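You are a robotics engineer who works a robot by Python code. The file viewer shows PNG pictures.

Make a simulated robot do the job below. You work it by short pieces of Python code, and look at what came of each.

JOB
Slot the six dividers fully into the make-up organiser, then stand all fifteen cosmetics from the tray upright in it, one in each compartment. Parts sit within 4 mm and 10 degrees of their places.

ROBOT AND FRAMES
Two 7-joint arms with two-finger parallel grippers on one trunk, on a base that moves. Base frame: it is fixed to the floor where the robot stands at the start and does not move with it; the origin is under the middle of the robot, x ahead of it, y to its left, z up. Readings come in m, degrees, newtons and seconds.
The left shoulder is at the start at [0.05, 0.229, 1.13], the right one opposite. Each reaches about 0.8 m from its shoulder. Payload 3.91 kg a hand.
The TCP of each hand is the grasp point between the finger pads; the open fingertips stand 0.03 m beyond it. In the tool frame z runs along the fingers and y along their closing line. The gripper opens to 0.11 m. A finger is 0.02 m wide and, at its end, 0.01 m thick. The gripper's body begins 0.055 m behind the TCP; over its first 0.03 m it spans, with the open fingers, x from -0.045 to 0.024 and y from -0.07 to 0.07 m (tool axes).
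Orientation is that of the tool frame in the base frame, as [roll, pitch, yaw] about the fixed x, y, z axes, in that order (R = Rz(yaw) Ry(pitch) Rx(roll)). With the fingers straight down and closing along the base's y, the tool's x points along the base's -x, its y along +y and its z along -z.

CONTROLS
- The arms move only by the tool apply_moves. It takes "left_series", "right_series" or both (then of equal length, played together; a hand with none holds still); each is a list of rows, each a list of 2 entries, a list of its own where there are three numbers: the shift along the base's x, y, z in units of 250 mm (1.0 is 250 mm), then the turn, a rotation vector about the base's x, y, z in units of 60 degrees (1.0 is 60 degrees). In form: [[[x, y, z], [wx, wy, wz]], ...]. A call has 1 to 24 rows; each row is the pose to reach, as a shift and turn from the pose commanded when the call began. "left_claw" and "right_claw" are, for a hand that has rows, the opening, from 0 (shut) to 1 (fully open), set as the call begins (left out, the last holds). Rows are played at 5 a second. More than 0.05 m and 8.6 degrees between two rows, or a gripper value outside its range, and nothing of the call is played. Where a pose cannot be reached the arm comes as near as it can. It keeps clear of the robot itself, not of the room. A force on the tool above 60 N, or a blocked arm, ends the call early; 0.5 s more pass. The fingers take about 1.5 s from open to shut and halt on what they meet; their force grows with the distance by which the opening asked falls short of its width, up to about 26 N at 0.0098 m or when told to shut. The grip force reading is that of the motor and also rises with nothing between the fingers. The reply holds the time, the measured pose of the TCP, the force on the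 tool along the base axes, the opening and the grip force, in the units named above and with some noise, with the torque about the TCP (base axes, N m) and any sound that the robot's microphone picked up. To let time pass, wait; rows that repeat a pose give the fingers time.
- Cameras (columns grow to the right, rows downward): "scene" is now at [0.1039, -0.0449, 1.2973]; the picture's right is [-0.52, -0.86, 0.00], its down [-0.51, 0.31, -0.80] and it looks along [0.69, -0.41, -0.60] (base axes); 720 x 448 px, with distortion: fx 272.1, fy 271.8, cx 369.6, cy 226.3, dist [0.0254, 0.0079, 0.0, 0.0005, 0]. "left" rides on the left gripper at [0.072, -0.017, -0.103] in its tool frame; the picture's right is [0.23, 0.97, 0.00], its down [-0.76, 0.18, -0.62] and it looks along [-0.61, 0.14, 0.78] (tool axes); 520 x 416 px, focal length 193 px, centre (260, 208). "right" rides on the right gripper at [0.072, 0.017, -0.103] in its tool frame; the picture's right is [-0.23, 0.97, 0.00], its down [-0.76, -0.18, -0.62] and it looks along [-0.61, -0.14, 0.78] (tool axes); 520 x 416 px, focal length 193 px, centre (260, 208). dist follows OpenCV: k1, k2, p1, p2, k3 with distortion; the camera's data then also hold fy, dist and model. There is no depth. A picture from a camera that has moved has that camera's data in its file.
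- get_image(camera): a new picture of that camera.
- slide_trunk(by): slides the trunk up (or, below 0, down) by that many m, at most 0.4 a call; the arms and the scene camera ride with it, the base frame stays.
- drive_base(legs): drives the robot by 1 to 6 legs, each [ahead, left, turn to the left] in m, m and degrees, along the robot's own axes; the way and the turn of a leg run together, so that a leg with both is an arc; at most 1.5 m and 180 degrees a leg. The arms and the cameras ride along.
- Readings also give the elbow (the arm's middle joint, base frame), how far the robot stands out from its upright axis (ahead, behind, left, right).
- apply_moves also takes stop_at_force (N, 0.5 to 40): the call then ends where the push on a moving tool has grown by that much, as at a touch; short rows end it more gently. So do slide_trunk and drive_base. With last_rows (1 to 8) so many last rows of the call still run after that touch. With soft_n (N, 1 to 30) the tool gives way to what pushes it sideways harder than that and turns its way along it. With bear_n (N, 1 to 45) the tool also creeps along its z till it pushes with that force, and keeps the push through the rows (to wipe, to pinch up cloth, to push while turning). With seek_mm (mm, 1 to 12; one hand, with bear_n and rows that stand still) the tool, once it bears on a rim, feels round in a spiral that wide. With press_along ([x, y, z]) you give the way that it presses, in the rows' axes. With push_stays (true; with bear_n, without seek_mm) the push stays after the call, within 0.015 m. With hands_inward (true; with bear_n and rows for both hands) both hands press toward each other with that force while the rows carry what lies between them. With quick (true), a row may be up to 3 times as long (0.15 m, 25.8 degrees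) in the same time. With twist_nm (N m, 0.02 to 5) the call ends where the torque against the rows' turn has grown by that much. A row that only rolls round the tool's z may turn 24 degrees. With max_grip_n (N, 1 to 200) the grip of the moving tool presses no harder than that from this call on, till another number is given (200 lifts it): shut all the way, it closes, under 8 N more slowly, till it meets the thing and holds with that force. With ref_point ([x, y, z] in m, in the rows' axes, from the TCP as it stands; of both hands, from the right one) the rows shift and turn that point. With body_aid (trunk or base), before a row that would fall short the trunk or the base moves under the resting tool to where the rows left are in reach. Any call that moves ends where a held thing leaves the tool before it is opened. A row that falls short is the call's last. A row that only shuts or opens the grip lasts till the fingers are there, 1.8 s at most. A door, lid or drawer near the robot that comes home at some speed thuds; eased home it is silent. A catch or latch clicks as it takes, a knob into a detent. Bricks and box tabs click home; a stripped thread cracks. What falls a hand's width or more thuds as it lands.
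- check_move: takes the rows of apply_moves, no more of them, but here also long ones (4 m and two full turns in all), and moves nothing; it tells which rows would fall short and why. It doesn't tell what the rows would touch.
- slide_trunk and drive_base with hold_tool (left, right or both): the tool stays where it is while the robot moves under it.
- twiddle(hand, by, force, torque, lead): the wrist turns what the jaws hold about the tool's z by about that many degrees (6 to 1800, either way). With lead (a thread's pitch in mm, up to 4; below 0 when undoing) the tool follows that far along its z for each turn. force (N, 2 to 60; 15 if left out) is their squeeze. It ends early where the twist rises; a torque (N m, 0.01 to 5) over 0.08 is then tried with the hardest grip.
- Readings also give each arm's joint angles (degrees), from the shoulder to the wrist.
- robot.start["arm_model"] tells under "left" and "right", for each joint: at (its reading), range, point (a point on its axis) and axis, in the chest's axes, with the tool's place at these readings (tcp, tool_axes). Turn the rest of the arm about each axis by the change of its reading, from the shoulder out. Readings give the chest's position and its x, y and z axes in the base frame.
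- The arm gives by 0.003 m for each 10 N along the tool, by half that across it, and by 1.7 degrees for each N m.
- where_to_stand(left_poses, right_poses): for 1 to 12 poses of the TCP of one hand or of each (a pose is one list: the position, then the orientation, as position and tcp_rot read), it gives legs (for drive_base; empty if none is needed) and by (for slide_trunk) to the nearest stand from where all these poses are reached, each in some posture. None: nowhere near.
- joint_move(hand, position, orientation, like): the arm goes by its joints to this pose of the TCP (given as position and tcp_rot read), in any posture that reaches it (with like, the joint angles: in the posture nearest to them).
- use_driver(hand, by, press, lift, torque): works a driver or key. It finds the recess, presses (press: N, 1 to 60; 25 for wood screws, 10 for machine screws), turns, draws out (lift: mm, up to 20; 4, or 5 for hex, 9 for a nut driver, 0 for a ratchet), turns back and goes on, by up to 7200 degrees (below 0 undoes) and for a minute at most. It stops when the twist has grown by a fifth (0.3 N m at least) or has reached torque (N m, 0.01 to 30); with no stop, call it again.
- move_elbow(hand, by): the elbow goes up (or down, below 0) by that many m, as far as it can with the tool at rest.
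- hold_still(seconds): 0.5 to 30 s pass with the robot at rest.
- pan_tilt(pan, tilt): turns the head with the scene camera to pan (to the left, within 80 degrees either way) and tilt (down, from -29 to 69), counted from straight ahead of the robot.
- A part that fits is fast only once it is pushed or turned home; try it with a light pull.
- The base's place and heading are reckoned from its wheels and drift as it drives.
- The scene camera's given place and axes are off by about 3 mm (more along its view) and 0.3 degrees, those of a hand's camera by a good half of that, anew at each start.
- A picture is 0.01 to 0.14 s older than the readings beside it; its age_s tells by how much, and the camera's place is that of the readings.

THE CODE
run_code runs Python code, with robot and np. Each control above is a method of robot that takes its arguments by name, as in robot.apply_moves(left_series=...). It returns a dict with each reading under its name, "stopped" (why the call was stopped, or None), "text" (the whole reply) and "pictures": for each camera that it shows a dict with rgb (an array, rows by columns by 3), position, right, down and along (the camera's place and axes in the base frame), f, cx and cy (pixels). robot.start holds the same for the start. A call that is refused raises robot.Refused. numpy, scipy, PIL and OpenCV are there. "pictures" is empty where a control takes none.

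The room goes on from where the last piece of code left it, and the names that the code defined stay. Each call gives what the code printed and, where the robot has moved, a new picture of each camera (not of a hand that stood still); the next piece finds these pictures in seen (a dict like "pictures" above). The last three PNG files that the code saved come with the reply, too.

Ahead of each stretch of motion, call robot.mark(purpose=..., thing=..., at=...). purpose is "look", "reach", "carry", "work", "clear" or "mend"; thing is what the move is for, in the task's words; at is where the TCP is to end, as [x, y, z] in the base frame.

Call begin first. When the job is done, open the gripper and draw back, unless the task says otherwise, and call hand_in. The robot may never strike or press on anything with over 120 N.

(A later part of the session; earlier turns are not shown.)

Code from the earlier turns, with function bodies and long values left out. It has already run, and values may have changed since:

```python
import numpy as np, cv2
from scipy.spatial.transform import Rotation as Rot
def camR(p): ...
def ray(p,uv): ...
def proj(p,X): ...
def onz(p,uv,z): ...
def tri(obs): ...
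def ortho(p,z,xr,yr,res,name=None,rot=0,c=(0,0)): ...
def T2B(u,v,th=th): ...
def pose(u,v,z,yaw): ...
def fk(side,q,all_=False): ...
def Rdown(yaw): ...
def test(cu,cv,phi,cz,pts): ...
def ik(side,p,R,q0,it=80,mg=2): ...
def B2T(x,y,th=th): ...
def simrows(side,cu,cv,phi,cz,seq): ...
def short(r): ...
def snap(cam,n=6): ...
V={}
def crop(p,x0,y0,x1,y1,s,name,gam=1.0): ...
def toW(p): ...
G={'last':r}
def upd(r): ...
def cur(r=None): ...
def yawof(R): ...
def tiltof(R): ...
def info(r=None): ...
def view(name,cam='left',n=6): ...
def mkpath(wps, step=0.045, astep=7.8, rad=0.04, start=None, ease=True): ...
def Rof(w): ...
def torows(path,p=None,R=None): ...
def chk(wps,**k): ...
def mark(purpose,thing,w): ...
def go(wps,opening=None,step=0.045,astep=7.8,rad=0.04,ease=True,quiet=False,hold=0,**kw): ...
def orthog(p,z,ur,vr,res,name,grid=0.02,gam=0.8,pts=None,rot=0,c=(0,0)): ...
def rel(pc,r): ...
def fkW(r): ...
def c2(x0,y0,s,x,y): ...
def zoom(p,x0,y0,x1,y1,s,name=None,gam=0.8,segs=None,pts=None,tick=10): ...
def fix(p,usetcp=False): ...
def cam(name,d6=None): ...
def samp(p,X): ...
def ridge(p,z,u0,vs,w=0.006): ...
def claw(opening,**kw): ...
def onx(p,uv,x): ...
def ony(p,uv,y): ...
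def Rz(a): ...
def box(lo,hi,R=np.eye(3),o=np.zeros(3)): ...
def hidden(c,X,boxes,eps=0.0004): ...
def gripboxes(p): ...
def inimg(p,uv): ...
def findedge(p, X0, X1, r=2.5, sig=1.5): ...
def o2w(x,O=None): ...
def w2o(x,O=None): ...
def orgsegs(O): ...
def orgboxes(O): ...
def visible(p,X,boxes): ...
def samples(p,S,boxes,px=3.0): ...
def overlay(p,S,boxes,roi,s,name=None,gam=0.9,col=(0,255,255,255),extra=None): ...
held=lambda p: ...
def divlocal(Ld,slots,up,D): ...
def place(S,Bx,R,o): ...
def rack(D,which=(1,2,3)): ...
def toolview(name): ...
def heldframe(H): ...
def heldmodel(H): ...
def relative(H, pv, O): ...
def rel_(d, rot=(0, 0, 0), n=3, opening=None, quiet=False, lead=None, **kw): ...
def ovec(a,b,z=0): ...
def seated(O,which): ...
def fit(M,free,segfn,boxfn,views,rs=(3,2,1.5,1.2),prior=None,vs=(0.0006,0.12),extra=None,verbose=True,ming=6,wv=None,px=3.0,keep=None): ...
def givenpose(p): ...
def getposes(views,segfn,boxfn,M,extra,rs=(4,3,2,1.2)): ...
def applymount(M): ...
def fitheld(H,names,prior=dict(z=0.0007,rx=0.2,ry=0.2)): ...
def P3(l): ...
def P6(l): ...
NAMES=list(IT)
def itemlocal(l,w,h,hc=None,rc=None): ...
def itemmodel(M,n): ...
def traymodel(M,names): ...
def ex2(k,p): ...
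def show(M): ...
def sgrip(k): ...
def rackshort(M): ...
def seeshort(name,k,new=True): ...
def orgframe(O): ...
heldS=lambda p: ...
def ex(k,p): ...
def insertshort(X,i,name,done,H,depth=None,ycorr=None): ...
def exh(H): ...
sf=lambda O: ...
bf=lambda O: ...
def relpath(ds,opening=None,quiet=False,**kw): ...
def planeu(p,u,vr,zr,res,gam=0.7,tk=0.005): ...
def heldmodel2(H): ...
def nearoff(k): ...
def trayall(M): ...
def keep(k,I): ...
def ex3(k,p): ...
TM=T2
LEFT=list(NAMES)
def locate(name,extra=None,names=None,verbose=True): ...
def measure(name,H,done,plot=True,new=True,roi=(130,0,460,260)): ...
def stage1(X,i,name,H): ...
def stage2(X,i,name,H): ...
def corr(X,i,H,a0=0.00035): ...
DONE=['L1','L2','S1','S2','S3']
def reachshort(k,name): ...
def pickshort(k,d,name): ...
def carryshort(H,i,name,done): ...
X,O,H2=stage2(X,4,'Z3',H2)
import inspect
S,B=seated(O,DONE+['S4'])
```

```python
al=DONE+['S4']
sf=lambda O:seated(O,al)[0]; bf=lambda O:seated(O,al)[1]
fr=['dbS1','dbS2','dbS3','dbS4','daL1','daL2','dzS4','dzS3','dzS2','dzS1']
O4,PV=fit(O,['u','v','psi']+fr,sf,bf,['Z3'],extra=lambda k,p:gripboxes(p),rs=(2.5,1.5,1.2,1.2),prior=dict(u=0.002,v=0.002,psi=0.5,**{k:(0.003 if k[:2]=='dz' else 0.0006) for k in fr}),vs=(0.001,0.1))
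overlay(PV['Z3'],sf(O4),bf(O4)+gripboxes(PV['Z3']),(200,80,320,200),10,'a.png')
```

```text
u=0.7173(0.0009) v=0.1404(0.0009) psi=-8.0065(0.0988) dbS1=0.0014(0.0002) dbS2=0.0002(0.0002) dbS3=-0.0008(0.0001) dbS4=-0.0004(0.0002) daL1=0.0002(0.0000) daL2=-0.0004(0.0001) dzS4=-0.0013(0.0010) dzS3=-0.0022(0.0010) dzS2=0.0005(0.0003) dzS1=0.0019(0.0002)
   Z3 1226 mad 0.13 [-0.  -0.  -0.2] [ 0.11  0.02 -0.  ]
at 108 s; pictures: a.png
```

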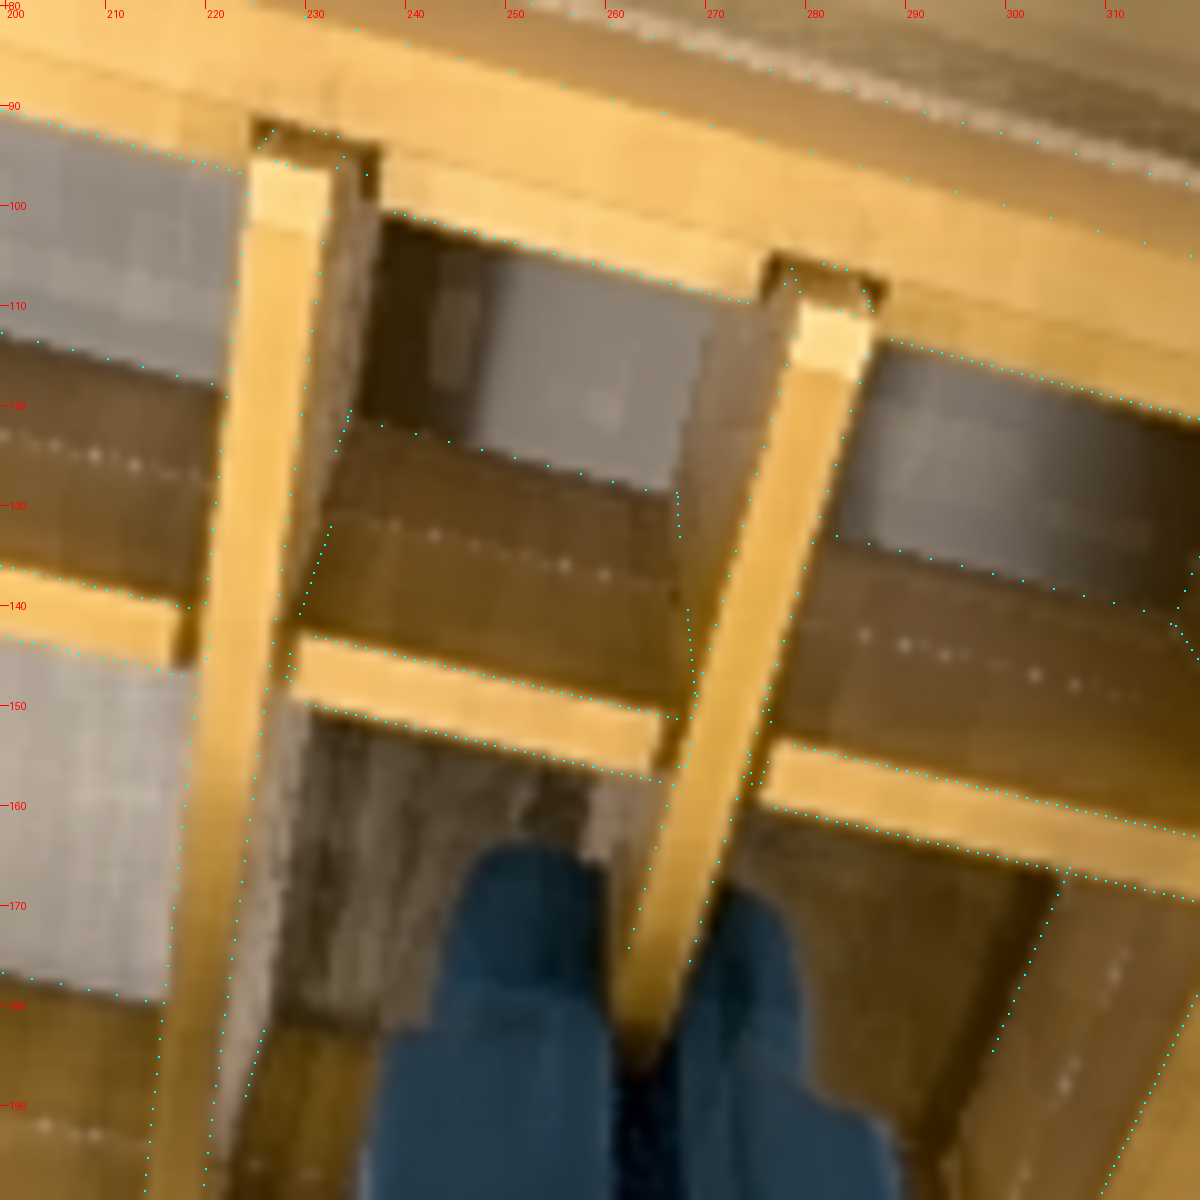

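```python
DA=dict(f=0.0185,m=0.0488,b=0.0317); DB={1:0.0437,2:0.0276,3:0.0536,4:0.0228,5:0.0353}
# name: row, col, which model dimension lies along a, closing dir (A/B), grip depth, by cap
PLAN=dict(cream=('m',3,'w','A',0.016,0),orange=('f',3,'w','B',0.018,0),amber=('b',3,'w','B',0.025,0),teal=('b',2,'l','A',0.028,1),
 red=('f',4,'w','A',0.023,0),brown=('b',4,'l','A',0.028,0),blue=('m',4,'l','B',0.016,0),perf=('m',5,'l','A',0.019,0),pink=('f',5,'w','A',0.017,0),
 skin=('b',5,'w','A',0.026,1),navy=('m',1,'w','B',0.019,0),purple=('f',1,'w','B',0.026,0),white=('b',1,'w','A',0.026,0),black=('f',2,'w','A',0.028,0),green=('m',2,'l','B',0.030,0))
for n,(r,c,da,cl,d,cap) in PLAN.items():
    o='l' if da=='w' else 'w'
    print(n,'%.1f %.1f'%((TM[da+'_'+n]-DA[r])*1000,(TM[o+'_'+n]-DB[c])*1000),end='; ')
print()
def slot(O,r,c):
    td=O['td']/2
    al=[-td,O['a1']+O.get('daL1',0),O['a2']+O.get('daL2',0),O['W']+td]; bl=[-td]+[O['b%d'%i]+O.get('dbS%d'%i,0) for i in (1,2,3,4)]+[O['L']+td]
    i='fmb'.index(r); return al[i]+td,al[i+1]-td,bl[c-1]+td,bl[c]-td
for n,(r,c,*_) in PLAN.items(): s=slot(O,r,c); print(n,'%.1f %.1f'%((s[1]-s[0]-DA[r])*1000,(s[3]-s[2]-DB[c])*1000),end='; ')
print()
def closedim(n):
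    r,c,da,cl,d,cap=PLAN[n]; return da if cl=='A' else ('l' if da=='w' else 'w')
def rectdist(c1,h1,a1,c2,h2,a2):
    def pts(c,h,a):
        t=np.linspace(-1,1,21); P=np.r_[np.c_[t*h[0],t*0+h[1]],np.c_[t*h[0],t*0-h[1]],np.c_[t*0+h[0],t*h[1]],np.c_[t*0-h[0],t*h[1]]]
        return P@Rz(a)[:2,:2].T+c
    def sd(P,c,h,a):
        q=np.abs((P-c)@Rz(a)[:2,:2])-h; return (np.linalg.norm(np.maximum(q,0),axis=1)+np.minimum(q.max(1),0)).min()
    return min(sd(pts(c1,h1,a1),c2,h2,a2),sd(pts(c2,h2,a2),c1,h1,a1))
def trayclear(n,left,marg=0.006,cd=None):
    r,c,da,cl,d,cap=PLAN[n]; cd=cd or closedim(n); yaw=TM['psi_'+n]+(90 if cd=='l' else 0)
    w=2*TM['rc_'+n] if cap else TM[cd+'_'+n]; zt=(TM['zc_'+n] if cap else TM['zt_'+n])-d; c0=np.array([TM['u_'+n],TM['v_'+n]]); ey=Rz(yaw)[:2,1]; out=[]
    for m in left:
        if m==n: continue
        ob=[((TM['l_'+m]/2,TM['w_'+m]/2),TM['zt_'+m])]+([((TM['rc_'+m],)*2,TM['zc_'+m])] if 'zc_'+m in TM else [])
        for h,z in ob:
            if z<zt-0.003: continue
            th=0.0095 if z<zt+0.026 else 0.015
            for s in (1,-1): out.append((round(1000*rectdist(c0+s*ey*(w/2+marg+th/2),np.array([0.011,th/2]),yaw,np.array([TM['u_'+m],TM['v_'+m]]),np.array(h),TM['psi_'+m]),1),m))
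    return sorted(out)[:2],(yaw+90)%180-90,w
left=list(PLAN)
for n in PLAN: print(n,trayclear(n,left)); left.remove(n)
```

```text
cream 0.5 0.5; orange 0.6 0.4; amber 0.2 -0.1; teal -2.5 -0.7; red -0.2 -0.5; brown -0.1 -0.2; blue -0.1 0.0; perf -0.1 0.1; pink 0.7 0.6; skin -0.5 -0.2; navy 0.0 -0.4; purple 0.1 -0.0; white 0.7 0.3; black -0.1 -0.0; green -0.3 -0.1; 
cream 2.1 1.7; orange 2.1 1.7; amber 2.1 1.7; teal 2.1 2.4; red 2.1 2.5; brown 2.1 2.5; blue 2.1 2.5; perf 2.1 2.0; pink 2.1 2.0; skin 2.1 2.0; navy 2.1 2.0; purple 2.1 2.0; white 2.1 2.0; black 2.1 2.4; green 2.1 2.4; 
cream ([(np.float64(24.2), 'pink'), (np.float64(25.4), 'blue')], np.float64(-67.22085823187302), np.float64(0.04927630821657712))
orange ([(np.float64(22.4), 'green'), (np.float64(27.9), 'white')], np.float64(-84.21113561204646), np.float64(0.05404481286219008))
amber ([(np.float64(17.1), 'perf'), (np.float64(21.6), 'perf')], np.float64(-40.09322610248569), np.float64(0.05348448880919759))
teal ([(np.float64(15.5), 'brown'), (np.float64(27.1), 'pink')], np.float64(85.1753110301556), np.float64(0.014621595430756742))
red ([(np.float64(29.9), 'pink'), (np.float64(33.5), 'pink')], np.float64(-80.83542727054422), np.float64(0.018326759604637657))
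brown ([(np.float64(14.3), 'pink'), (np.float64(15.4), 'pink')], np.float64(83.13620288996145), np.float64(0.031592901185144504))
blue ([(np.float64(95.0), 'navy'), (np.float64(109.1), 'skin')], np.float64(-68.91472188268322), np.float64(0.022822936907135112))
perf ([(np.float64(20.1), 'green'), (np.float64(21.0), 'skin')], np.float64(-76.80059329200316), np.float64(0.0486944572375998))
pink ([(np.float64(79.4), 'navy'), (np.float64(120.0), 'navy')], np.float64(-4.786102710603913), np.float64(0.01918585963851266))
skin ([(np.float64(22.4), 'green'), (np.float64(57.4), 'white')], np.float64(5.650139497760904), np.float64(0.0209962596620876))
navy ([(np.float64(22.3), 'purple'), (np.float64(59.6), 'purple')], np.float64(-32.437444621818685), np.float64(0.04325393125109648))
purple ([(np.float64(7.7), 'white'), (np.float64(66.0), 'white')], np.float64(16.072432414595895), np.float64(0.043690398410356726))
white ([(np.float64(25.7), 'green'), (np.float64(78.6), 'green')], np.float64(58.08289882011778), np.float64(0.03239542860624198))
black ([(np.float64(45.6), 'green'), (np.float64(90.9), 'green')], np.float64(-66.0973051756539), np.float64(0.018362998727987585))
green ([], np.float64(84.3126488457217), np.float64(0.02746263300203803))
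at 108 s; pictures: none, as the robot has not moved
```

```python
PLAN=dict(amber=('b',3,'w','B',0.024,0),cream=('m',3,'w','B',0.016,0),orange=('f',3,'w','B',0.0175,0),white=('b',1,'w','B',0.028,0),navy=('m',1,'w','B',0.019,0),purple=('f',1,'w','B',0.026,0),
 teal=('b',2,'l','A',0.028,1),red=('f',4,'w','A',0.022,0),brown=('b',4,'l','A',0.028,0),blue=('m',4,'l','B',0.016,0),perf=('m',5,'l','A',0.019,0),pink=('f',5,'w','A',0.017,0),
 skin=('b',5,'w','A',0.025,1),green=('m',2,'l','B',0.030,0),black=('f',2,'w','B',0.019,0))
left=list(PLAN)
for n in PLAN: print(n,trayclear(n,left)); left.remove(n)
PUT=[]; ALLD=['L1','L2','S1','S2','S3','S4']
OG=dict(O); OG.update(u=0.7175,v=0.1402,psi=-8.1,daL1=0.0001,daL2=-0.0004,dbS1=0,dbS2=0.0001,dbS3=-0.0003,dbS4=-0.0001)
def dims(n):
    r,c,da,cl,d,cap=PLAN[n]; l,w=(DA[r],DB[c]) if da=='l' else (DB[c],DA[r])
    return l,w,TM['zt_'+n]-TM['zf'],(TM['zc_'+n]-TM['zf'] if 'zc_'+n in TM else None),TM.get('rc_'+n)
def topz(n): d=dims(n); return d[3] or d[2]
def gw(n):
    l,w,h,hc,rc=dims(n); return 2*rc if PLAN[n][5] else (l if closedim(n)=='l' else w)
def putpose(O,n):
    r,c,da=PLAN[n][:3]; s=slot(OG0,r,c); R,o=orgframe(O)
    return R@Rz((0 if da=='l' else 90)+O.get('psi_'+n,0)),o+R@np.array([(s[0]+s[1])/2+O.get('pa_'+n,0),(s[2]+s[3])/2+O.get('pb_'+n,0),-O['h']+O.get('pz_'+n,0)])
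OG0=dict(OG)
def orgall(O,put=None):
    S,B=seated(O,ALLD); SS=[S]
    for n in (PUT if put is None else put):
        s,b=place(*itemlocal(*dims(n)),*putpose(O,n)); SS.append(s); B=B+b
    return np.concatenate(SS),B
def Hframe(H):
    Q=Rot.from_euler('xyz',[H['rx'],H['ry'],H['psi']],degrees=True).as_matrix(); g=np.array([0,0,0.02])
    return Q@H['R0'],g+Q@(H['o0']-g)+np.array([H['x'],H['y'],H['z']])
def Hmodel(H): return place(*itemlocal(*dims(H['n'])),*Hframe(H))
def Hocc(H,g=0.0015):
    def f(k,p): return gripboxes(p)+([(p['tcp']+p['R']@c,hs+g,p['R']@Rb) for c,hs,Rb in Hmodel(H)[1]] if H else [])
    return f
def prisms(skip=()):
    out=[]
    def add(n,c,psi,z0):
        l,w,h,hc,rc=dims(n); out.append((n,np.array(c[:2]),np.array([l/2,w/2]),psi,z0+h))
        if hc: out.append((n+'cap',np.array(c[:2]),np.array([rc,rc]),psi,z0+hc))
    for n in LEFT:
        if n not in skip: add(n,[TM['u_'+n],TM['v_'+n]],TM['psi_'+n],TM['zf'])
    for n in PUT:
        if n not in skip: R,o=putpose(OG,n); add(n,o,np.degrees(np.arctan2(R[1,0],R[0,0])),o[2])
    R,o=orgframe(OG)
    if 'org' not in skip: out.append(('org',(o+R@np.array([OG['W']/2,OG['L']/2,0]))[:2],np.array([OG['W']/2+0.008,OG['L']/2+0.008]),OG['psi'],OG['z']+0.0101))
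    return out
def sweep(path,opening,H=None,skip=(),start=None):
    pr=prisms(skip); best={}
    path=np.r_[[start],path] if start is not None else path
    P=np.concatenate([np.linspace(a,b,5,endpoint=False) for a,b in zip(path[:-1],path[1:])]+[path[-1:]])
    o=opening/2
    for w in P:
        R=Rz(w[3])[:2,:2]
        mv=[('fing',w[:2]+R@[0,s*(o+0.005)],np.array([0.0105,0.005]),w[3],w[2]-0.03) for s in (1,-1)]+[('fing2',w[:2]+R@[0,s*(o+0.0075)],np.array([0.011,0.0075]),w[3],w[2]-0.003) for s in (1,-1)]+[('body',w[:2]+R@[-0.02,0],np.array([0.075,0.075]),w[3],w[2]+0.055)]
        if H:
            Ri,oi=Hframe(H); Rw=Rof(w); c=w[:3]+Rw@oi; Ri=Rw@Ri; l,wd=dims(H['n'])[:2]; mv.append(('item',c[:2],np.array([l/2,wd/2]),np.degrees(np.arctan2(Ri[1,0],Ri[0,0])),c[2]))
        for a,c,h,an,zb in mv:
            for b,c2,h2,an2,zt in pr:
                dz=zb-zt
                if dz>0.02 or np.linalg.norm(c-c2)>np.linalg.norm(h)+np.linalg.norm(h2)+0.02: continue
                d=rectdist(c,h,an,c2,h2,an2); d=np.hypot(max(d,0),max(dz,0)) if max(d,dz)>0 else max(d,dz)
                if d<best.get((a,b),1): best[(a,b)]=d
    return [(k[0],k[1],round(float(v)*1000,1)) for k,v in sorted(best.items(),key=lambda x:x[1])[:5]]
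def highest(p0,p1,r,skip=()):
    z=TM['zf']+0.03; p0=np.array(p0[:2]); d=np.array(p1[:2])-p0
    for b,c,h,an,zt in prisms(skip):
        pts=p0+np.linspace(0,1,60)[:,None]*d; q=np.abs((pts-c)@Rz(an)[:2,:2])-h
        if np.linalg.norm(np.maximum(q,0),axis=1).min()<r: z=max(z,zt)
    return z
EST=dict(p=np.array([0.7919,0.3018,0.9315]),R=Rof(np.r_[0,0,0,-8.0,-0.1,-0.05]),yaw=-8.0)
def est6(): return np.r_[EST['p'],EST['yaw'],tiltof(EST['R'])[:2]]
def plan(wps,rad=0.03,start=None,**k): return mkpath(wps,rad=rad,start=est6() if start is None else start,**k)
def reach_ok(path):
    r=robot.check_move(left_series=torows(path[np.unique(np.linspace(0,len(path)-1,min(24,len(path))).round().astype(int))],EST['p'],EST['R'])); return r['text']
def play(path,opening=None,hold=1,pre=0,**kw):
    path=np.r_[np.array([est6()]*pre).reshape(-1,6),path,np.array([path[-1]]*hold).reshape(-1,6)]; assert len(path)<=24,len(path)
    rows=torows(path,EST['p'],EST['R'])
    for i in range(pre): rows[i]=[[0,0,0],[0,0,0]]
    a=dict(left_series=rows); a.update(kw)
    if opening is not None: a['left_claw']=float(np.clip(opening/0.11,0,1))
    r=upd(robot.apply_moves(**a)); p,R=cur()
    if r['stopped']: EST['p']=p.copy(); y=yawof(R); y+=360*round((path[-1][3]-y)/360); EST['R']=R; EST['yaw']=y
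    else:
        EST['p']=path[-1][:3].copy(); Rc=Rof(path[-1]); EST['R']=Rot.from_rotvec(0.25*Rot.from_matrix(R@Rc.T).as_rotvec()).as_matrix()@Rc
        y=yawof(EST['R']); EST['yaw']=y+360*round((path[-1][3]-y)/360); print('read-aim',((p-EST['p'])*1000).round(1))
    G['yaw']=EST['yaw']; info(); return r
def graspat(n,yaw=None):
    if yaw is None: yaw=trayclear(n,[n])[1]
    return np.array([TM['u_'+n],TM['v_'+n],TM['zf']+topz(n)-PLAN[n][4]+0.03,yaw])
def topick(n,yaw=None,rad=(0.025,0.03),start=None,opening=None,up=0.014,skip=()):
    g=graspat(n,yaw); s=est6() if start is None else start; op=opening or gw(n)+0.012
    z=max(highest(s,g,op/2+0.03)+0.03+up,s[2])
    wps=([] if z-s[2]<0.004 else [np.r_[s[:2],z,s[3]]])+[np.r_[g[:2],z,g[3]],g]
    path=plan(wps,rad=list(rad)[-(len(wps)-1):],start=s); print(n,'z %.3f'%z,len(path),'rows',sweep(path,op,start=s,skip=skip)); return path,op
s=est6(); s[2]=0.968
path,op=topick('amber',start=s); print(reach_ok(path))
```

```text
amber ([(np.float64(17.1), 'perf'), (np.float64(21.6), 'perf')], np.float64(-40.09322610248569), np.float64(0.05348448880919759))
cream ([(np.float64(33.4), 'teal'), (np.float64(41.8), 'teal')], np.float64(22.779141768126976), np.float64(0.05410847606630638))
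orange ([(np.float64(22.4), 'green'), (np.float64(27.9), 'white')], np.float64(-84.21113561204646), np.float64(0.05404481286219008))
white ([(np.float64(8.3), 'purple'), (np.float64(34.6), 'green')], np.float64(-31.917101179882224), np.float64(0.04402344078898901))
navy ([(np.float64(22.3), 'purple'), (np.float64(28.2), 'skin')], np.float64(-32.437444621818685), np.float64(0.04325393125109648))
purple ([(np.float64(55.9), 'skin'), (np.float64(63.8), 'skin')], np.float64(16.072432414595895), np.float64(0.043690398410356726))
teal ([(np.float64(15.5), 'brown'), (np.float64(27.1), 'pink')], np.float64(85.1753110301556), np.float64(0.014621595430756742))
red ([(np.float64(29.9), 'pink'), (np.float64(33.5), 'pink')], np.float64(-80.83542727054422), np.float64(0.018326759604637657))
brown ([(np.float64(14.3), 'pink'), (np.float64(15.4), 'pink')], np.float64(83.13620288996145), np.float64(0.031592901185144504))
blue ([(np.float64(109.1), 'skin'), (np.float64(112.8), 'skin')], np.float64(-68.91472188268322), np.float64(0.022822936907135112))
perf ([(np.float64(20.1), 'green'), (np.float64(21.0), 'skin')], np.float64(-76.80059329200316), np.float64(0.0486944572375998))
pink ([(np.float64(170.5), 'skin'), (np.float64(172.7), 'skin')], np.float64(-4.786102710603913), np.float64(0.01918585963851266))
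skin ([(np.float64(27.8), 'green'), (np.float64(69.6), 'green')], np.float64(5.650139497760904), np.float64(0.0209962596620876))
green ([(np.float64(59.7), 'black'), (np.float64(102.2), 'black')], np.float64(84.3126488457217), np.float64(0.02746263300203803))
black ([], np.float64(23.9026948243461), np.float64(0.02759577934093915))
amber z 1.016 14 rows [('fing', 'amber', 6.0), ('fing2', 'amber', 6.7), ('fing', 'org', 14.9), ('fing2', 'perf', 16.6), ('fing', 'perf', 17.2)]
every row is in reach
at 108 s; pictures: scene
```

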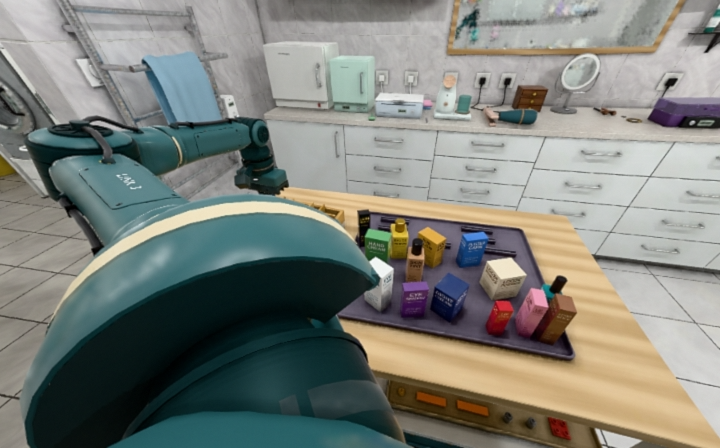

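```python
s=est6(); e=s.copy(); e[2]=0.970
mark('clear','short divider',e)
play(plan([e],ease=False,step=0.02),opening=0.014,pre=2,hold=0); DONE+=['S4']
view('D6')
path,op=topick('amber'); mark('reach','cosmetic (amber box)',path[-1]); play(path,opening=op)
view('P_amber')
P=locate('P_amber',extra=Hocc(None)); print(P['tcp'],graspat('amber'),yawof(P['R']),tiltof(P['R']))
S,B=traymodel(TM,LEFT); overlay(P,S,B+gripboxes(P),(60,0,460,260),3,'a.png')
```

```text
read-aim [ 0.2  1.7 -0.5]
t 109.0 pos [0.7921 0.3035 0.9695] yaw -8.00 tilt [-0.21 -0.07] F [-0.1  0.4 -0.9] T [0.04 0.01 0.03] open 0.0138 gf 0.0 
  q [80.8, 119.1, -86.6, 75.0, 95.6, -86.7, -1.3] chest z 1.1532 stopped None
  EXTRA ["left joints allow a turn about the tool's z of: [170.0, -170.0]"]
amber z 1.016 14 rows [('fing', 'amber', 6.0), ('fing2', 'amber', 6.7), ('fing2', 'perf', 16.6), ('fing', 'org', 16.9), ('fing', 'perf', 17.2)]
read-aim [-0.6  0.5  0.1]
t 112.3 pos [ 0.7422 -0.1154  0.9445] yaw -40.40 tilt [-0.37  0.18] F [0.7 0.2 0.3] T [-0.01 -0.01  0.01] open 0.0654 gf 0.1 
  q [69.9, 78.5, -70.6, 102.0, 86.3, -90.1, 33.3] chest z 1.1538 stopped None
  EXTRA ["left joints allow a turn about the tool's z of: [200.0, -130.0]"]
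zf=0.8652(0.0000)
   P_amber 849 mad 0.28 [-0.7 -0.5 -0.6] [-0.04 -0.23  0.02]
[ 0.7419 -0.116   0.9442] [  0.7428  -0.116    0.9444 -40.0932] -40.38200217447485 [-0.4124 -0.0456 -0.0007]
at 112 s; pictures: scene, left, a.png
```

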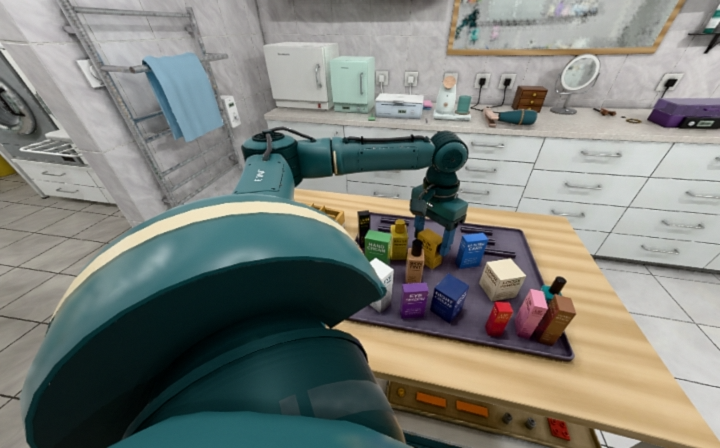

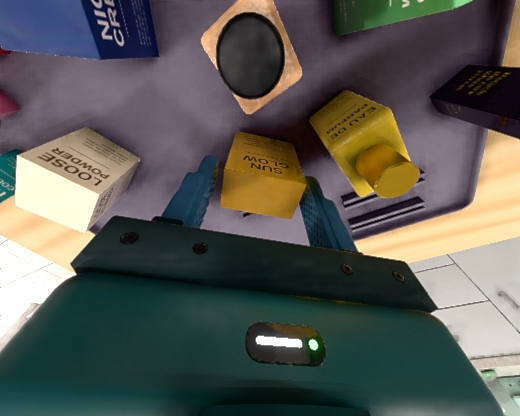

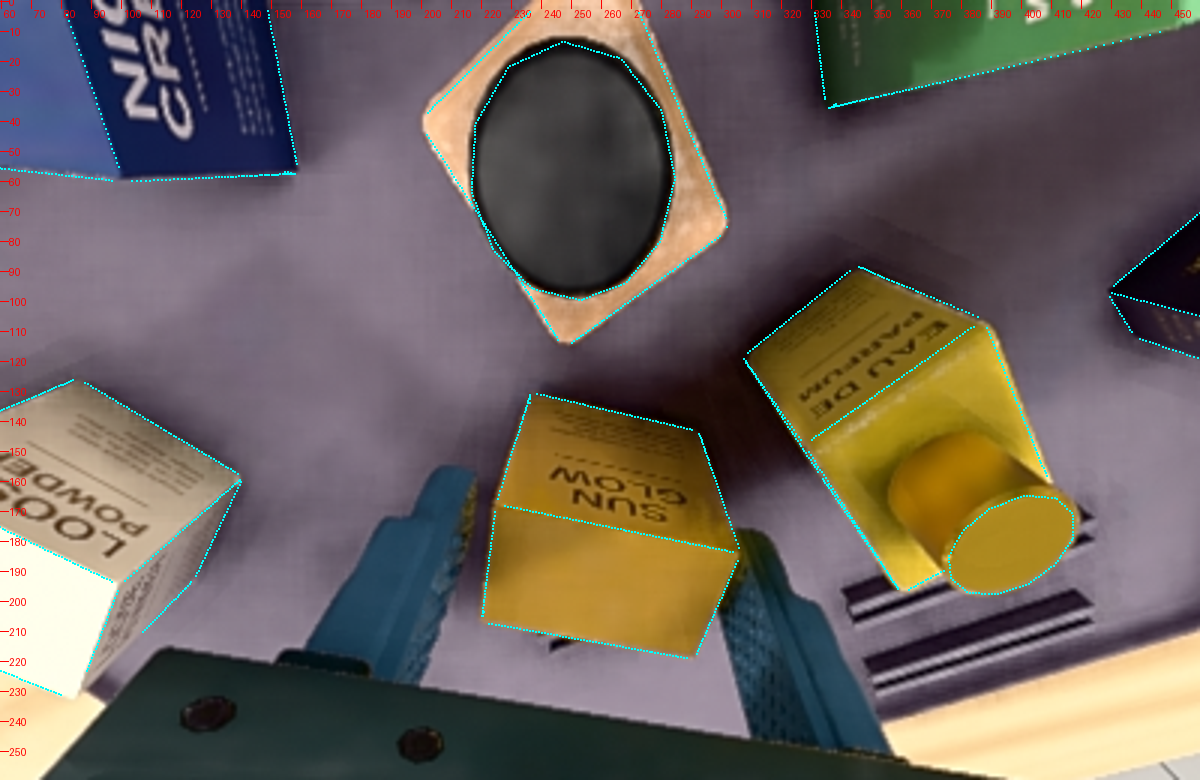

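```python
def holdfit(H,name,free=('x','y','psi','ry'),prior=None,rs=(2.5,1.5,1.2),extra=None,verbose=True):
    pr=dict(x=0.001,y=0.0005,z=0.0005,psi=(1.0 if PLAN[H['n']][5] else 0.2),ry=0.3,rx=0.2); pr.update(prior or {})
    ex=lambda k,p:gripboxes(p)+(extra or [])
    H2,PT=fit(H,list(free),lambda H:Hmodel(H)[0],lambda H:Hmodel(H)[1],[toolview(name)],vs=(1e-6,1e-4),prior=pr,rs=rs,px=1.5,extra=ex,verbose=verbose,ming=5)
    return H2,PT['T_'+name]
def grip(n,sq=0.008):
    claw(max(gw(n)-sq,0)); nm='G_'+n; view(nm); cap=PLAN[n][5]
    M=dict(TM); l,w=dims(n)[:2]; M['l_'+n]=l; M['w_'+n]=w
    M,PV=fit(M,['u_'+n,'v_'+n,'psi_'+n],lambda M:traymodel(M,LEFT)[0],lambda M:traymodel(M,LEFT)[1],[nm],extra=Hocc(None),rs=(4,3,2,1.5,1.2),prior={'u_'+n:0.002,'v_'+n:0.002,'psi_'+n:1.5},vs=(0.001,0.1),ming=8)
    P=PV[nm]; R0=P['R'].T@Rz(M['psi_'+n]); o0=P['R'].T@(np.array([M['u_'+n],M['v_'+n],TM['zf']])-P['tcp'])
    H=dict(n=n,R0=R0,o0=o0,x=0.,y=0.,z=0.,rx=0.,ry=0.,psi=0.)
    H,pt=holdfit(H,nm,free=('x','y','psi','ry','rx'))
    R,o=Hframe(H); print('in hand: bottom',(o*1000).round(2),'top',((o+R[:,2]*topz(n))*1000).round(2),'x-axis',np.degrees(np.arctan2(R[1,0],R[0,0])).round(2),'tcp',P['tcp'],'est',EST['p'])
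    EST['p']=0.5*(EST['p']+P['tcp']); LEFT.remove(n)
    S,B=Hmodel(H); overlay(pt,S,B+gripboxes(pt),(180,90,340,240),7,'a.png')
    return H
def hoverpose(H,yaw,zb=0.016,O=None):
    n=H['n']; Rp,op_=putpose(O or OG,n); Ri,oi=Hframe(H)
    Rw=Rof(np.r_[0,0,0,yaw,0,0])@Ri; dy=(np.degrees(np.arctan2(Rp[1,0],Rp[0,0])-np.arctan2(Rw[1,0],Rw[0,0]))+90)%180-90
    ax=Rof(np.r_[0,0,0,yaw+dy,0,0])@Ri[:,2]; tl=np.degrees(np.cross(ax,[0,0,1]))[:2]*0.7
    w=np.r_[0,0,0,yaw+dy,tl]; t=op_.copy(); t[2]=OG['z']+zb; w[:3]=t-Rof(w)@oi
    return w
def tocarry(H,yaw,zb=0.016,rad=(0.025,0.02),up=0.014,via=None):
    n=H['n']; s=est6(); h=hoverpose(H,yaw,zb); l,w=dims(n)[:2]; hb=Hframe(H)[1][2]
    z=max(highest(s,h,np.hypot(l,w)/2+0.012)+up+hb,h[2]+0.02)
    wps=[np.r_[s[:2],z,s[3]],np.r_[h[:2],z,h[3:]],h]
    path=plan(wps,rad=list(rad)); print(n,'z %.3f'%z,'hover',h,len(path),'rows',sweep(path,gw(n),H,start=s)); print(reach_ok(path)); return path
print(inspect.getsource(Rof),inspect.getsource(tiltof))
H=grip('amber'); path=tocarry(H,-8)
```

```text
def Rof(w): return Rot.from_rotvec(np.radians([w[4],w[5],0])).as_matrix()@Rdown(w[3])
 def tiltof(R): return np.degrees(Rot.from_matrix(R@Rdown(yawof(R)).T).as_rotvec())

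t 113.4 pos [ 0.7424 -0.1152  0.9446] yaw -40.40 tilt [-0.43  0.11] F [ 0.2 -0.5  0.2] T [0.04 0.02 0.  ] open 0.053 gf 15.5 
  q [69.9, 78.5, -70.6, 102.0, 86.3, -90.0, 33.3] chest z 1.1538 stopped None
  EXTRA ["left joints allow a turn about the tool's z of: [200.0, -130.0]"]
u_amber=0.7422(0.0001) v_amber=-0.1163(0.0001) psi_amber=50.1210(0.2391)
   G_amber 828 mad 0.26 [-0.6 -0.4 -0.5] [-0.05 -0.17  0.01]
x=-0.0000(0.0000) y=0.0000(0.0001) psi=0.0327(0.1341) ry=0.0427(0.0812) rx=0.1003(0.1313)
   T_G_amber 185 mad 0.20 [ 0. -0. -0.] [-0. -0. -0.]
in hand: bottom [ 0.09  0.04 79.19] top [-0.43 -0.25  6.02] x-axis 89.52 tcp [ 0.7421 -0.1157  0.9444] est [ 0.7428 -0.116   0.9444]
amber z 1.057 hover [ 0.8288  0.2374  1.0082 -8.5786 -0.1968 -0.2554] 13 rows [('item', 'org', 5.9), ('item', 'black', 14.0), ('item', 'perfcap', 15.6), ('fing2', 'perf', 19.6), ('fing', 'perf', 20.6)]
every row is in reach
at 113 s; pictures: scene, left, a.png
```

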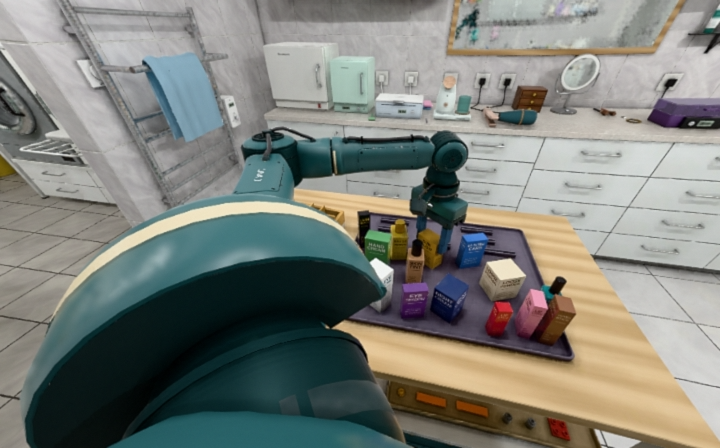

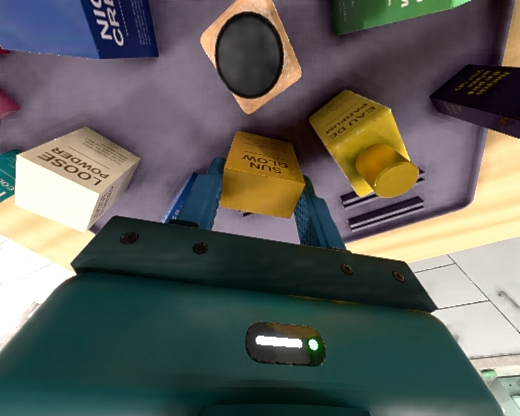

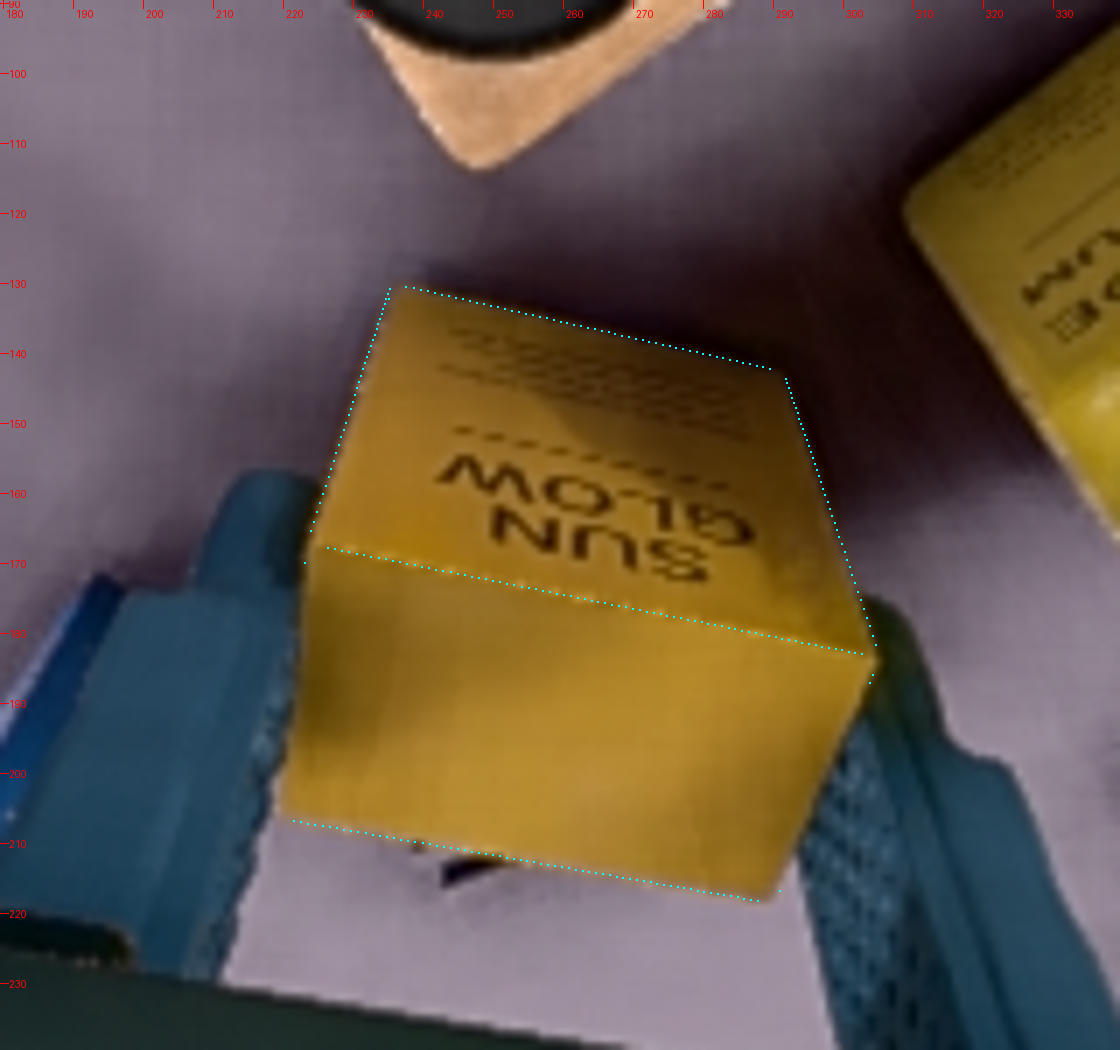

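```python
def snapH(H):
    # a box held by its flat sides lies square with the pads
    R,o=Hframe(H); n=H['n']; j=int(np.argmax(np.abs(R[1,:2]))); e=np.array([0,np.sign(R[1,j]),0]); Q=Rot.from_rotvec(np.cross(R[:,j],e)).as_matrix(); g=np.array([0,0,0.02])
    o=g+Q@(o-g); return dict(H,R0=Q@R,o0=np.array([o[0],0.0,o[2]]),x=0.,y=0.,z=0.,rx=0.,ry=0.,psi=0.)
def corners(H,P,O,hz=0.0):
    l,w=dims(H['n'])[:2]; Ri,oi=Hframe(H); C=np.array([[sx*l/2,sy*w/2,hz] for sx in (-1,1) for sy in (-1,1)])
    Xw=(C@Ri.T+oi)@P['R'].T+P['tcp']; R,o=orgframe(O); return (Xw-o)@R
def gaps(H,P,O,hz=0.0):
    C=corners(H,P,O,hz); s=slot(O,*PLAN[H['n']][:2]); return np.array([C[:,0].min()-s[0],s[1]-C[:,0].max(),C[:,1].min()-s[2],s[3]-C[:,1].max()]),C
def orgfit(name,H=None,put=None,verbose=True,rs=(3.5,2.5,1.5,1.2,1.2),pi=0.0005):
    put=PUT if put is None else put
    fd=['daL1','daL2','dbS1','dbS2','dbS3','dbS4']; fi=[k+n for n in put for k in ('pa_','pb_')]
    O0=dict(OG)
    for k in fi: O0.setdefault(k,0.)
    O,PV=fit(O0,['psi']+fd+fi,lambda O:orgall(O,put)[0],lambda O:orgall(O,put)[1],[name],extra=Hocc(H),rs=rs,prior=dict(psi=0.05,**{k:0.0003 for k in fd},**{k:pi for k in fi}),vs=(0.0015,0.12),verbose=False)
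    P=PV[name]
    if verbose: print('org',' '.join('%s=%.2f'%(k,O[k]*1000) for k in fd),'|',' '.join('%s %.1f,%.1f'%(n,O['pa_'+n]*1000,O['pb_'+n]*1000) for n in put),'\n  located-read',((P['tcp']-V[name]['tcp'])*1000).round(1),np.degrees(Rot.from_matrix(P['R']@V[name]['R'].T).as_rotvec()).round(2))
    return O,P
def look(H,name,roi=(110,20,430,260),s=4,new=True,refit=True):
    if new: view(name)
    O,P=orgfit(name,H)
    occ=[(P['R'].T@(c-P['tcp']),hs+0.0005,P['R'].T@Rb) for c,hs,Rb in orgall(O)[1]]
    H2=H
    if refit:
        cap=PLAN[H['n']][5]
        H2,pt=holdfit(H,name,free=('x','y','psi','ry')+(('rx',) if cap else ()),prior=dict(x=0.0003,y=0.0002,ry=0.2,psi=0.5 if cap else 0.08),rs=(1.5,1.2),extra=occ)
    g0,C0=gaps(H2,P,O); g1,C1=gaps(H2,P,O,0.044)
    Rw=orgframe(O)[0].T@P['R']@Hframe(H2)[0]; dy=-((np.degrees(np.arctan2(Rw[1,0],Rw[0,0]))+45)%90-45)
    print('gaps a-,a+,b-,b+ bottom',(g0*1000).round(2),' at 44mm',(g1*1000).round(2),'bottom z %.1f'%(C0[:,2].mean()*1000),'yaw err %.2f'%dy)
    S,B=orgall(O); Sh,Bh=Hmodel(H2); Sh=Sh@P['R'].T+P['tcp']; Bh=[(P['tcp']+P['R']@c,hs,P['R']@Rb) for c,hs,Rb in Bh]
    overlay(P,np.r_[S,Sh],B+Bh+gripboxes(P),roi,s,'a.png')
    g=0.6*g0+0.4*g1
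    return dict(H=H2,O=O,P=P,da=(g[1]-g[0])/2,db=(g[3]-g[2])/2,dy=dy,z=C0[:,2].mean())
H=snapH(H); H,pt=holdfit(H,'G_amber',free=('x','y','ry')); print(Hframe(H)[1])
path=tocarry(H,-8); mark('carry','cosmetic (amber box)',path[-1]-[0,0,0.0505,0,0,0]); play(path)
Lk=look(H,'H_amber')
```

```text
x=-0.0000(0.0001) y=-0.0002(0.0001) ry=0.0340(0.0836)
   T_G_amber 186 mad 0.20 [ 0.  0. -0.] [-0. -0.  0.]
[ 0.0001 -0.0002  0.0792]
amber z 1.057 hover [ 0.8288  0.2374  1.0082 -8.1    -0.043  -0.302 ] 13 rows [('item', 'org', 5.9), ('item', 'black', 14.0), ('item', 'perfcap', 15.6), ('fing2', 'perf', 19.6), ('fing', 'perf', 20.6)]
every row is in reach
read-aim [ 0.5 -0.4  0.6]
t 116.5 pos [0.8293 0.237  1.0088] yaw -8.40 tilt [-0.07 -0.49] F [ 0.   0.4 -0.6] T [-0.    0.03 -0.03] open 0.053 gf 15.3 
  q [81.1, 110.0, -76.9, 73.3, 91.5, -94.9, 6.2] chest z 1.1509 stopped None
  EXTRA ["left joints allow a turn about the tool's z of: [170.0, -160.0]"]
org daL1=0.36 daL2=-0.50 dbS1=-0.04 dbS2=0.18 dbS3=-0.33 dbS4=-0.61 |  
  located-read [ 0.8  1.1 -1. ] [0.05 0.09 0.01]
x=-0.0000(0.0000) y=-0.0003(0.0001) psi=0.0152(0.0716) ry=0.1993(0.0705)
   T_H_amber 189 mad 0.15 [ 0.  0. -0.] [-0. -0. -0.]
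gaps a-,a+,b-,b+ bottom [ 2.07 -0.34  1.74 -0.13]  at 44mm [ 2.2  -0.47  1.81 -0.19] bottom z 15.4 yaw err 0.30
at 116 s; pictures: scene, left, a.png
```

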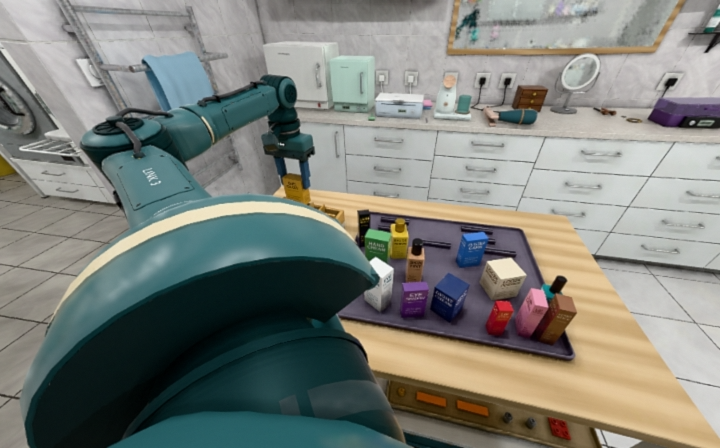

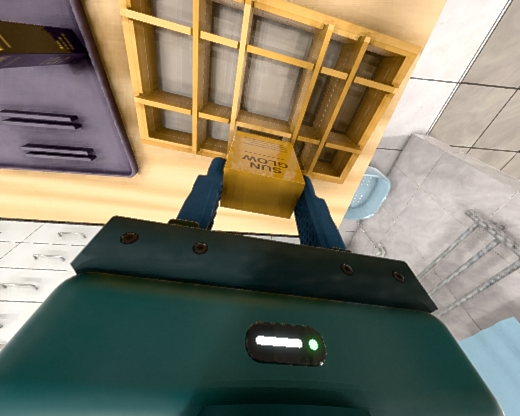

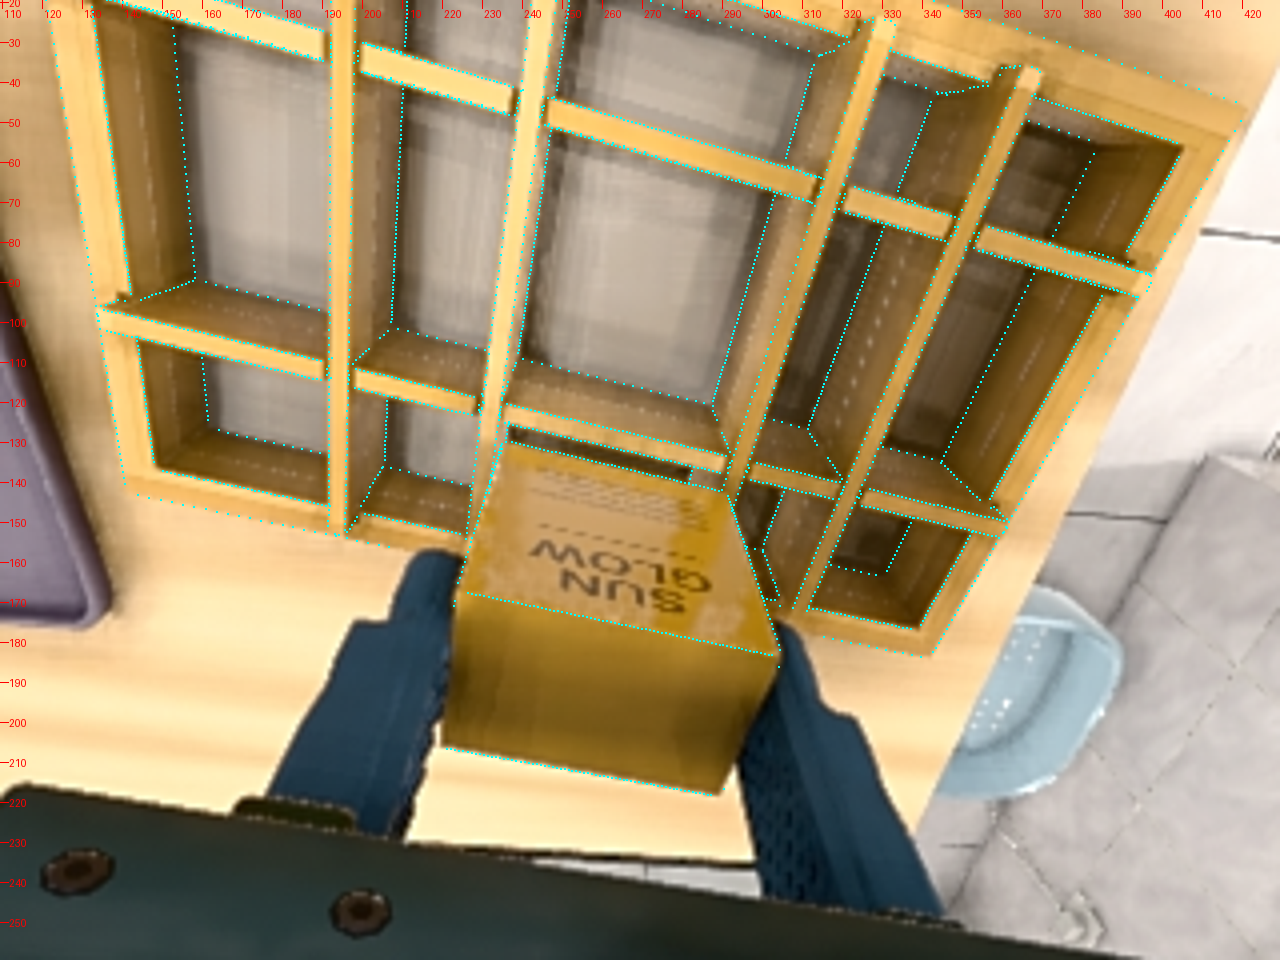

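```python
def lower(Lk,over=0.0005,f=3,bias=(0,0)):
    H=Lk['H']; z0=Lk['z']; zf=-OG['h']-over; da,db,dy=Lk['da']+bias[0],Lk['db']+bias[1],Lk['dy']
    zs=[z0-0.002]+list(np.linspace(z0-0.002,zf+0.002,max(2,int(np.ceil((z0-0.004-zf)/0.005))+1))[1:])+[zf]
    r=relpath([np.r_[ovec(da,db,z-z0),0,0,dy] for z in zs],stop_at_force=f)
    EST['R']=Rz(dy)@EST['R']; EST['yaw']+=dy
    return after(H)
def after(H):
    nm='Z_'+H['n']; view(nm); L2=look(H,nm,new=False); EST['p']=L2['P']['tcp'].copy(); return L2
Lz=lower(Lk)
```

```text
t 119.2 pos [0.8284 0.2363 0.9582] yaw -7.90 tilt [-0.07 -0.5 ] F [0.4 0.3 0. ] T [-0.05  0.02  0.  ] open 0.053 gf 15.7 
  q [80.6, 110.6, -86.3, 74.8, 94.5, -85.4, 7.1] chest z 1.1509 stopped None
  EXTRA ["left joints allow a turn about the tool's z of: [180.0, -160.0]"]
org daL1=0.23 daL2=-0.78 dbS1=0.07 dbS2=0.34 dbS3=-0.24 dbS4=-0.57 |  
  located-read [-0.9  0.8 -0.3] [-0.03 -0.03 -0.02]
x=0.0001(0.0001) y=-0.0003(0.0001) psi=0.0352(0.0740) ry=0.4431(0.1590)
   T_Z_amber 121 mad 0.17 [-0.  0. -0.] [-0. -0. -0.]
gaps a-,a+,b-,b+ bottom [-0.11  2.28  0.03  1.6 ]  at 44mm [0.1  2.06 0.14 1.49] bottom z -34.5 yaw err -0.14
at 119 s; pictures: scene, left, a.png
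```

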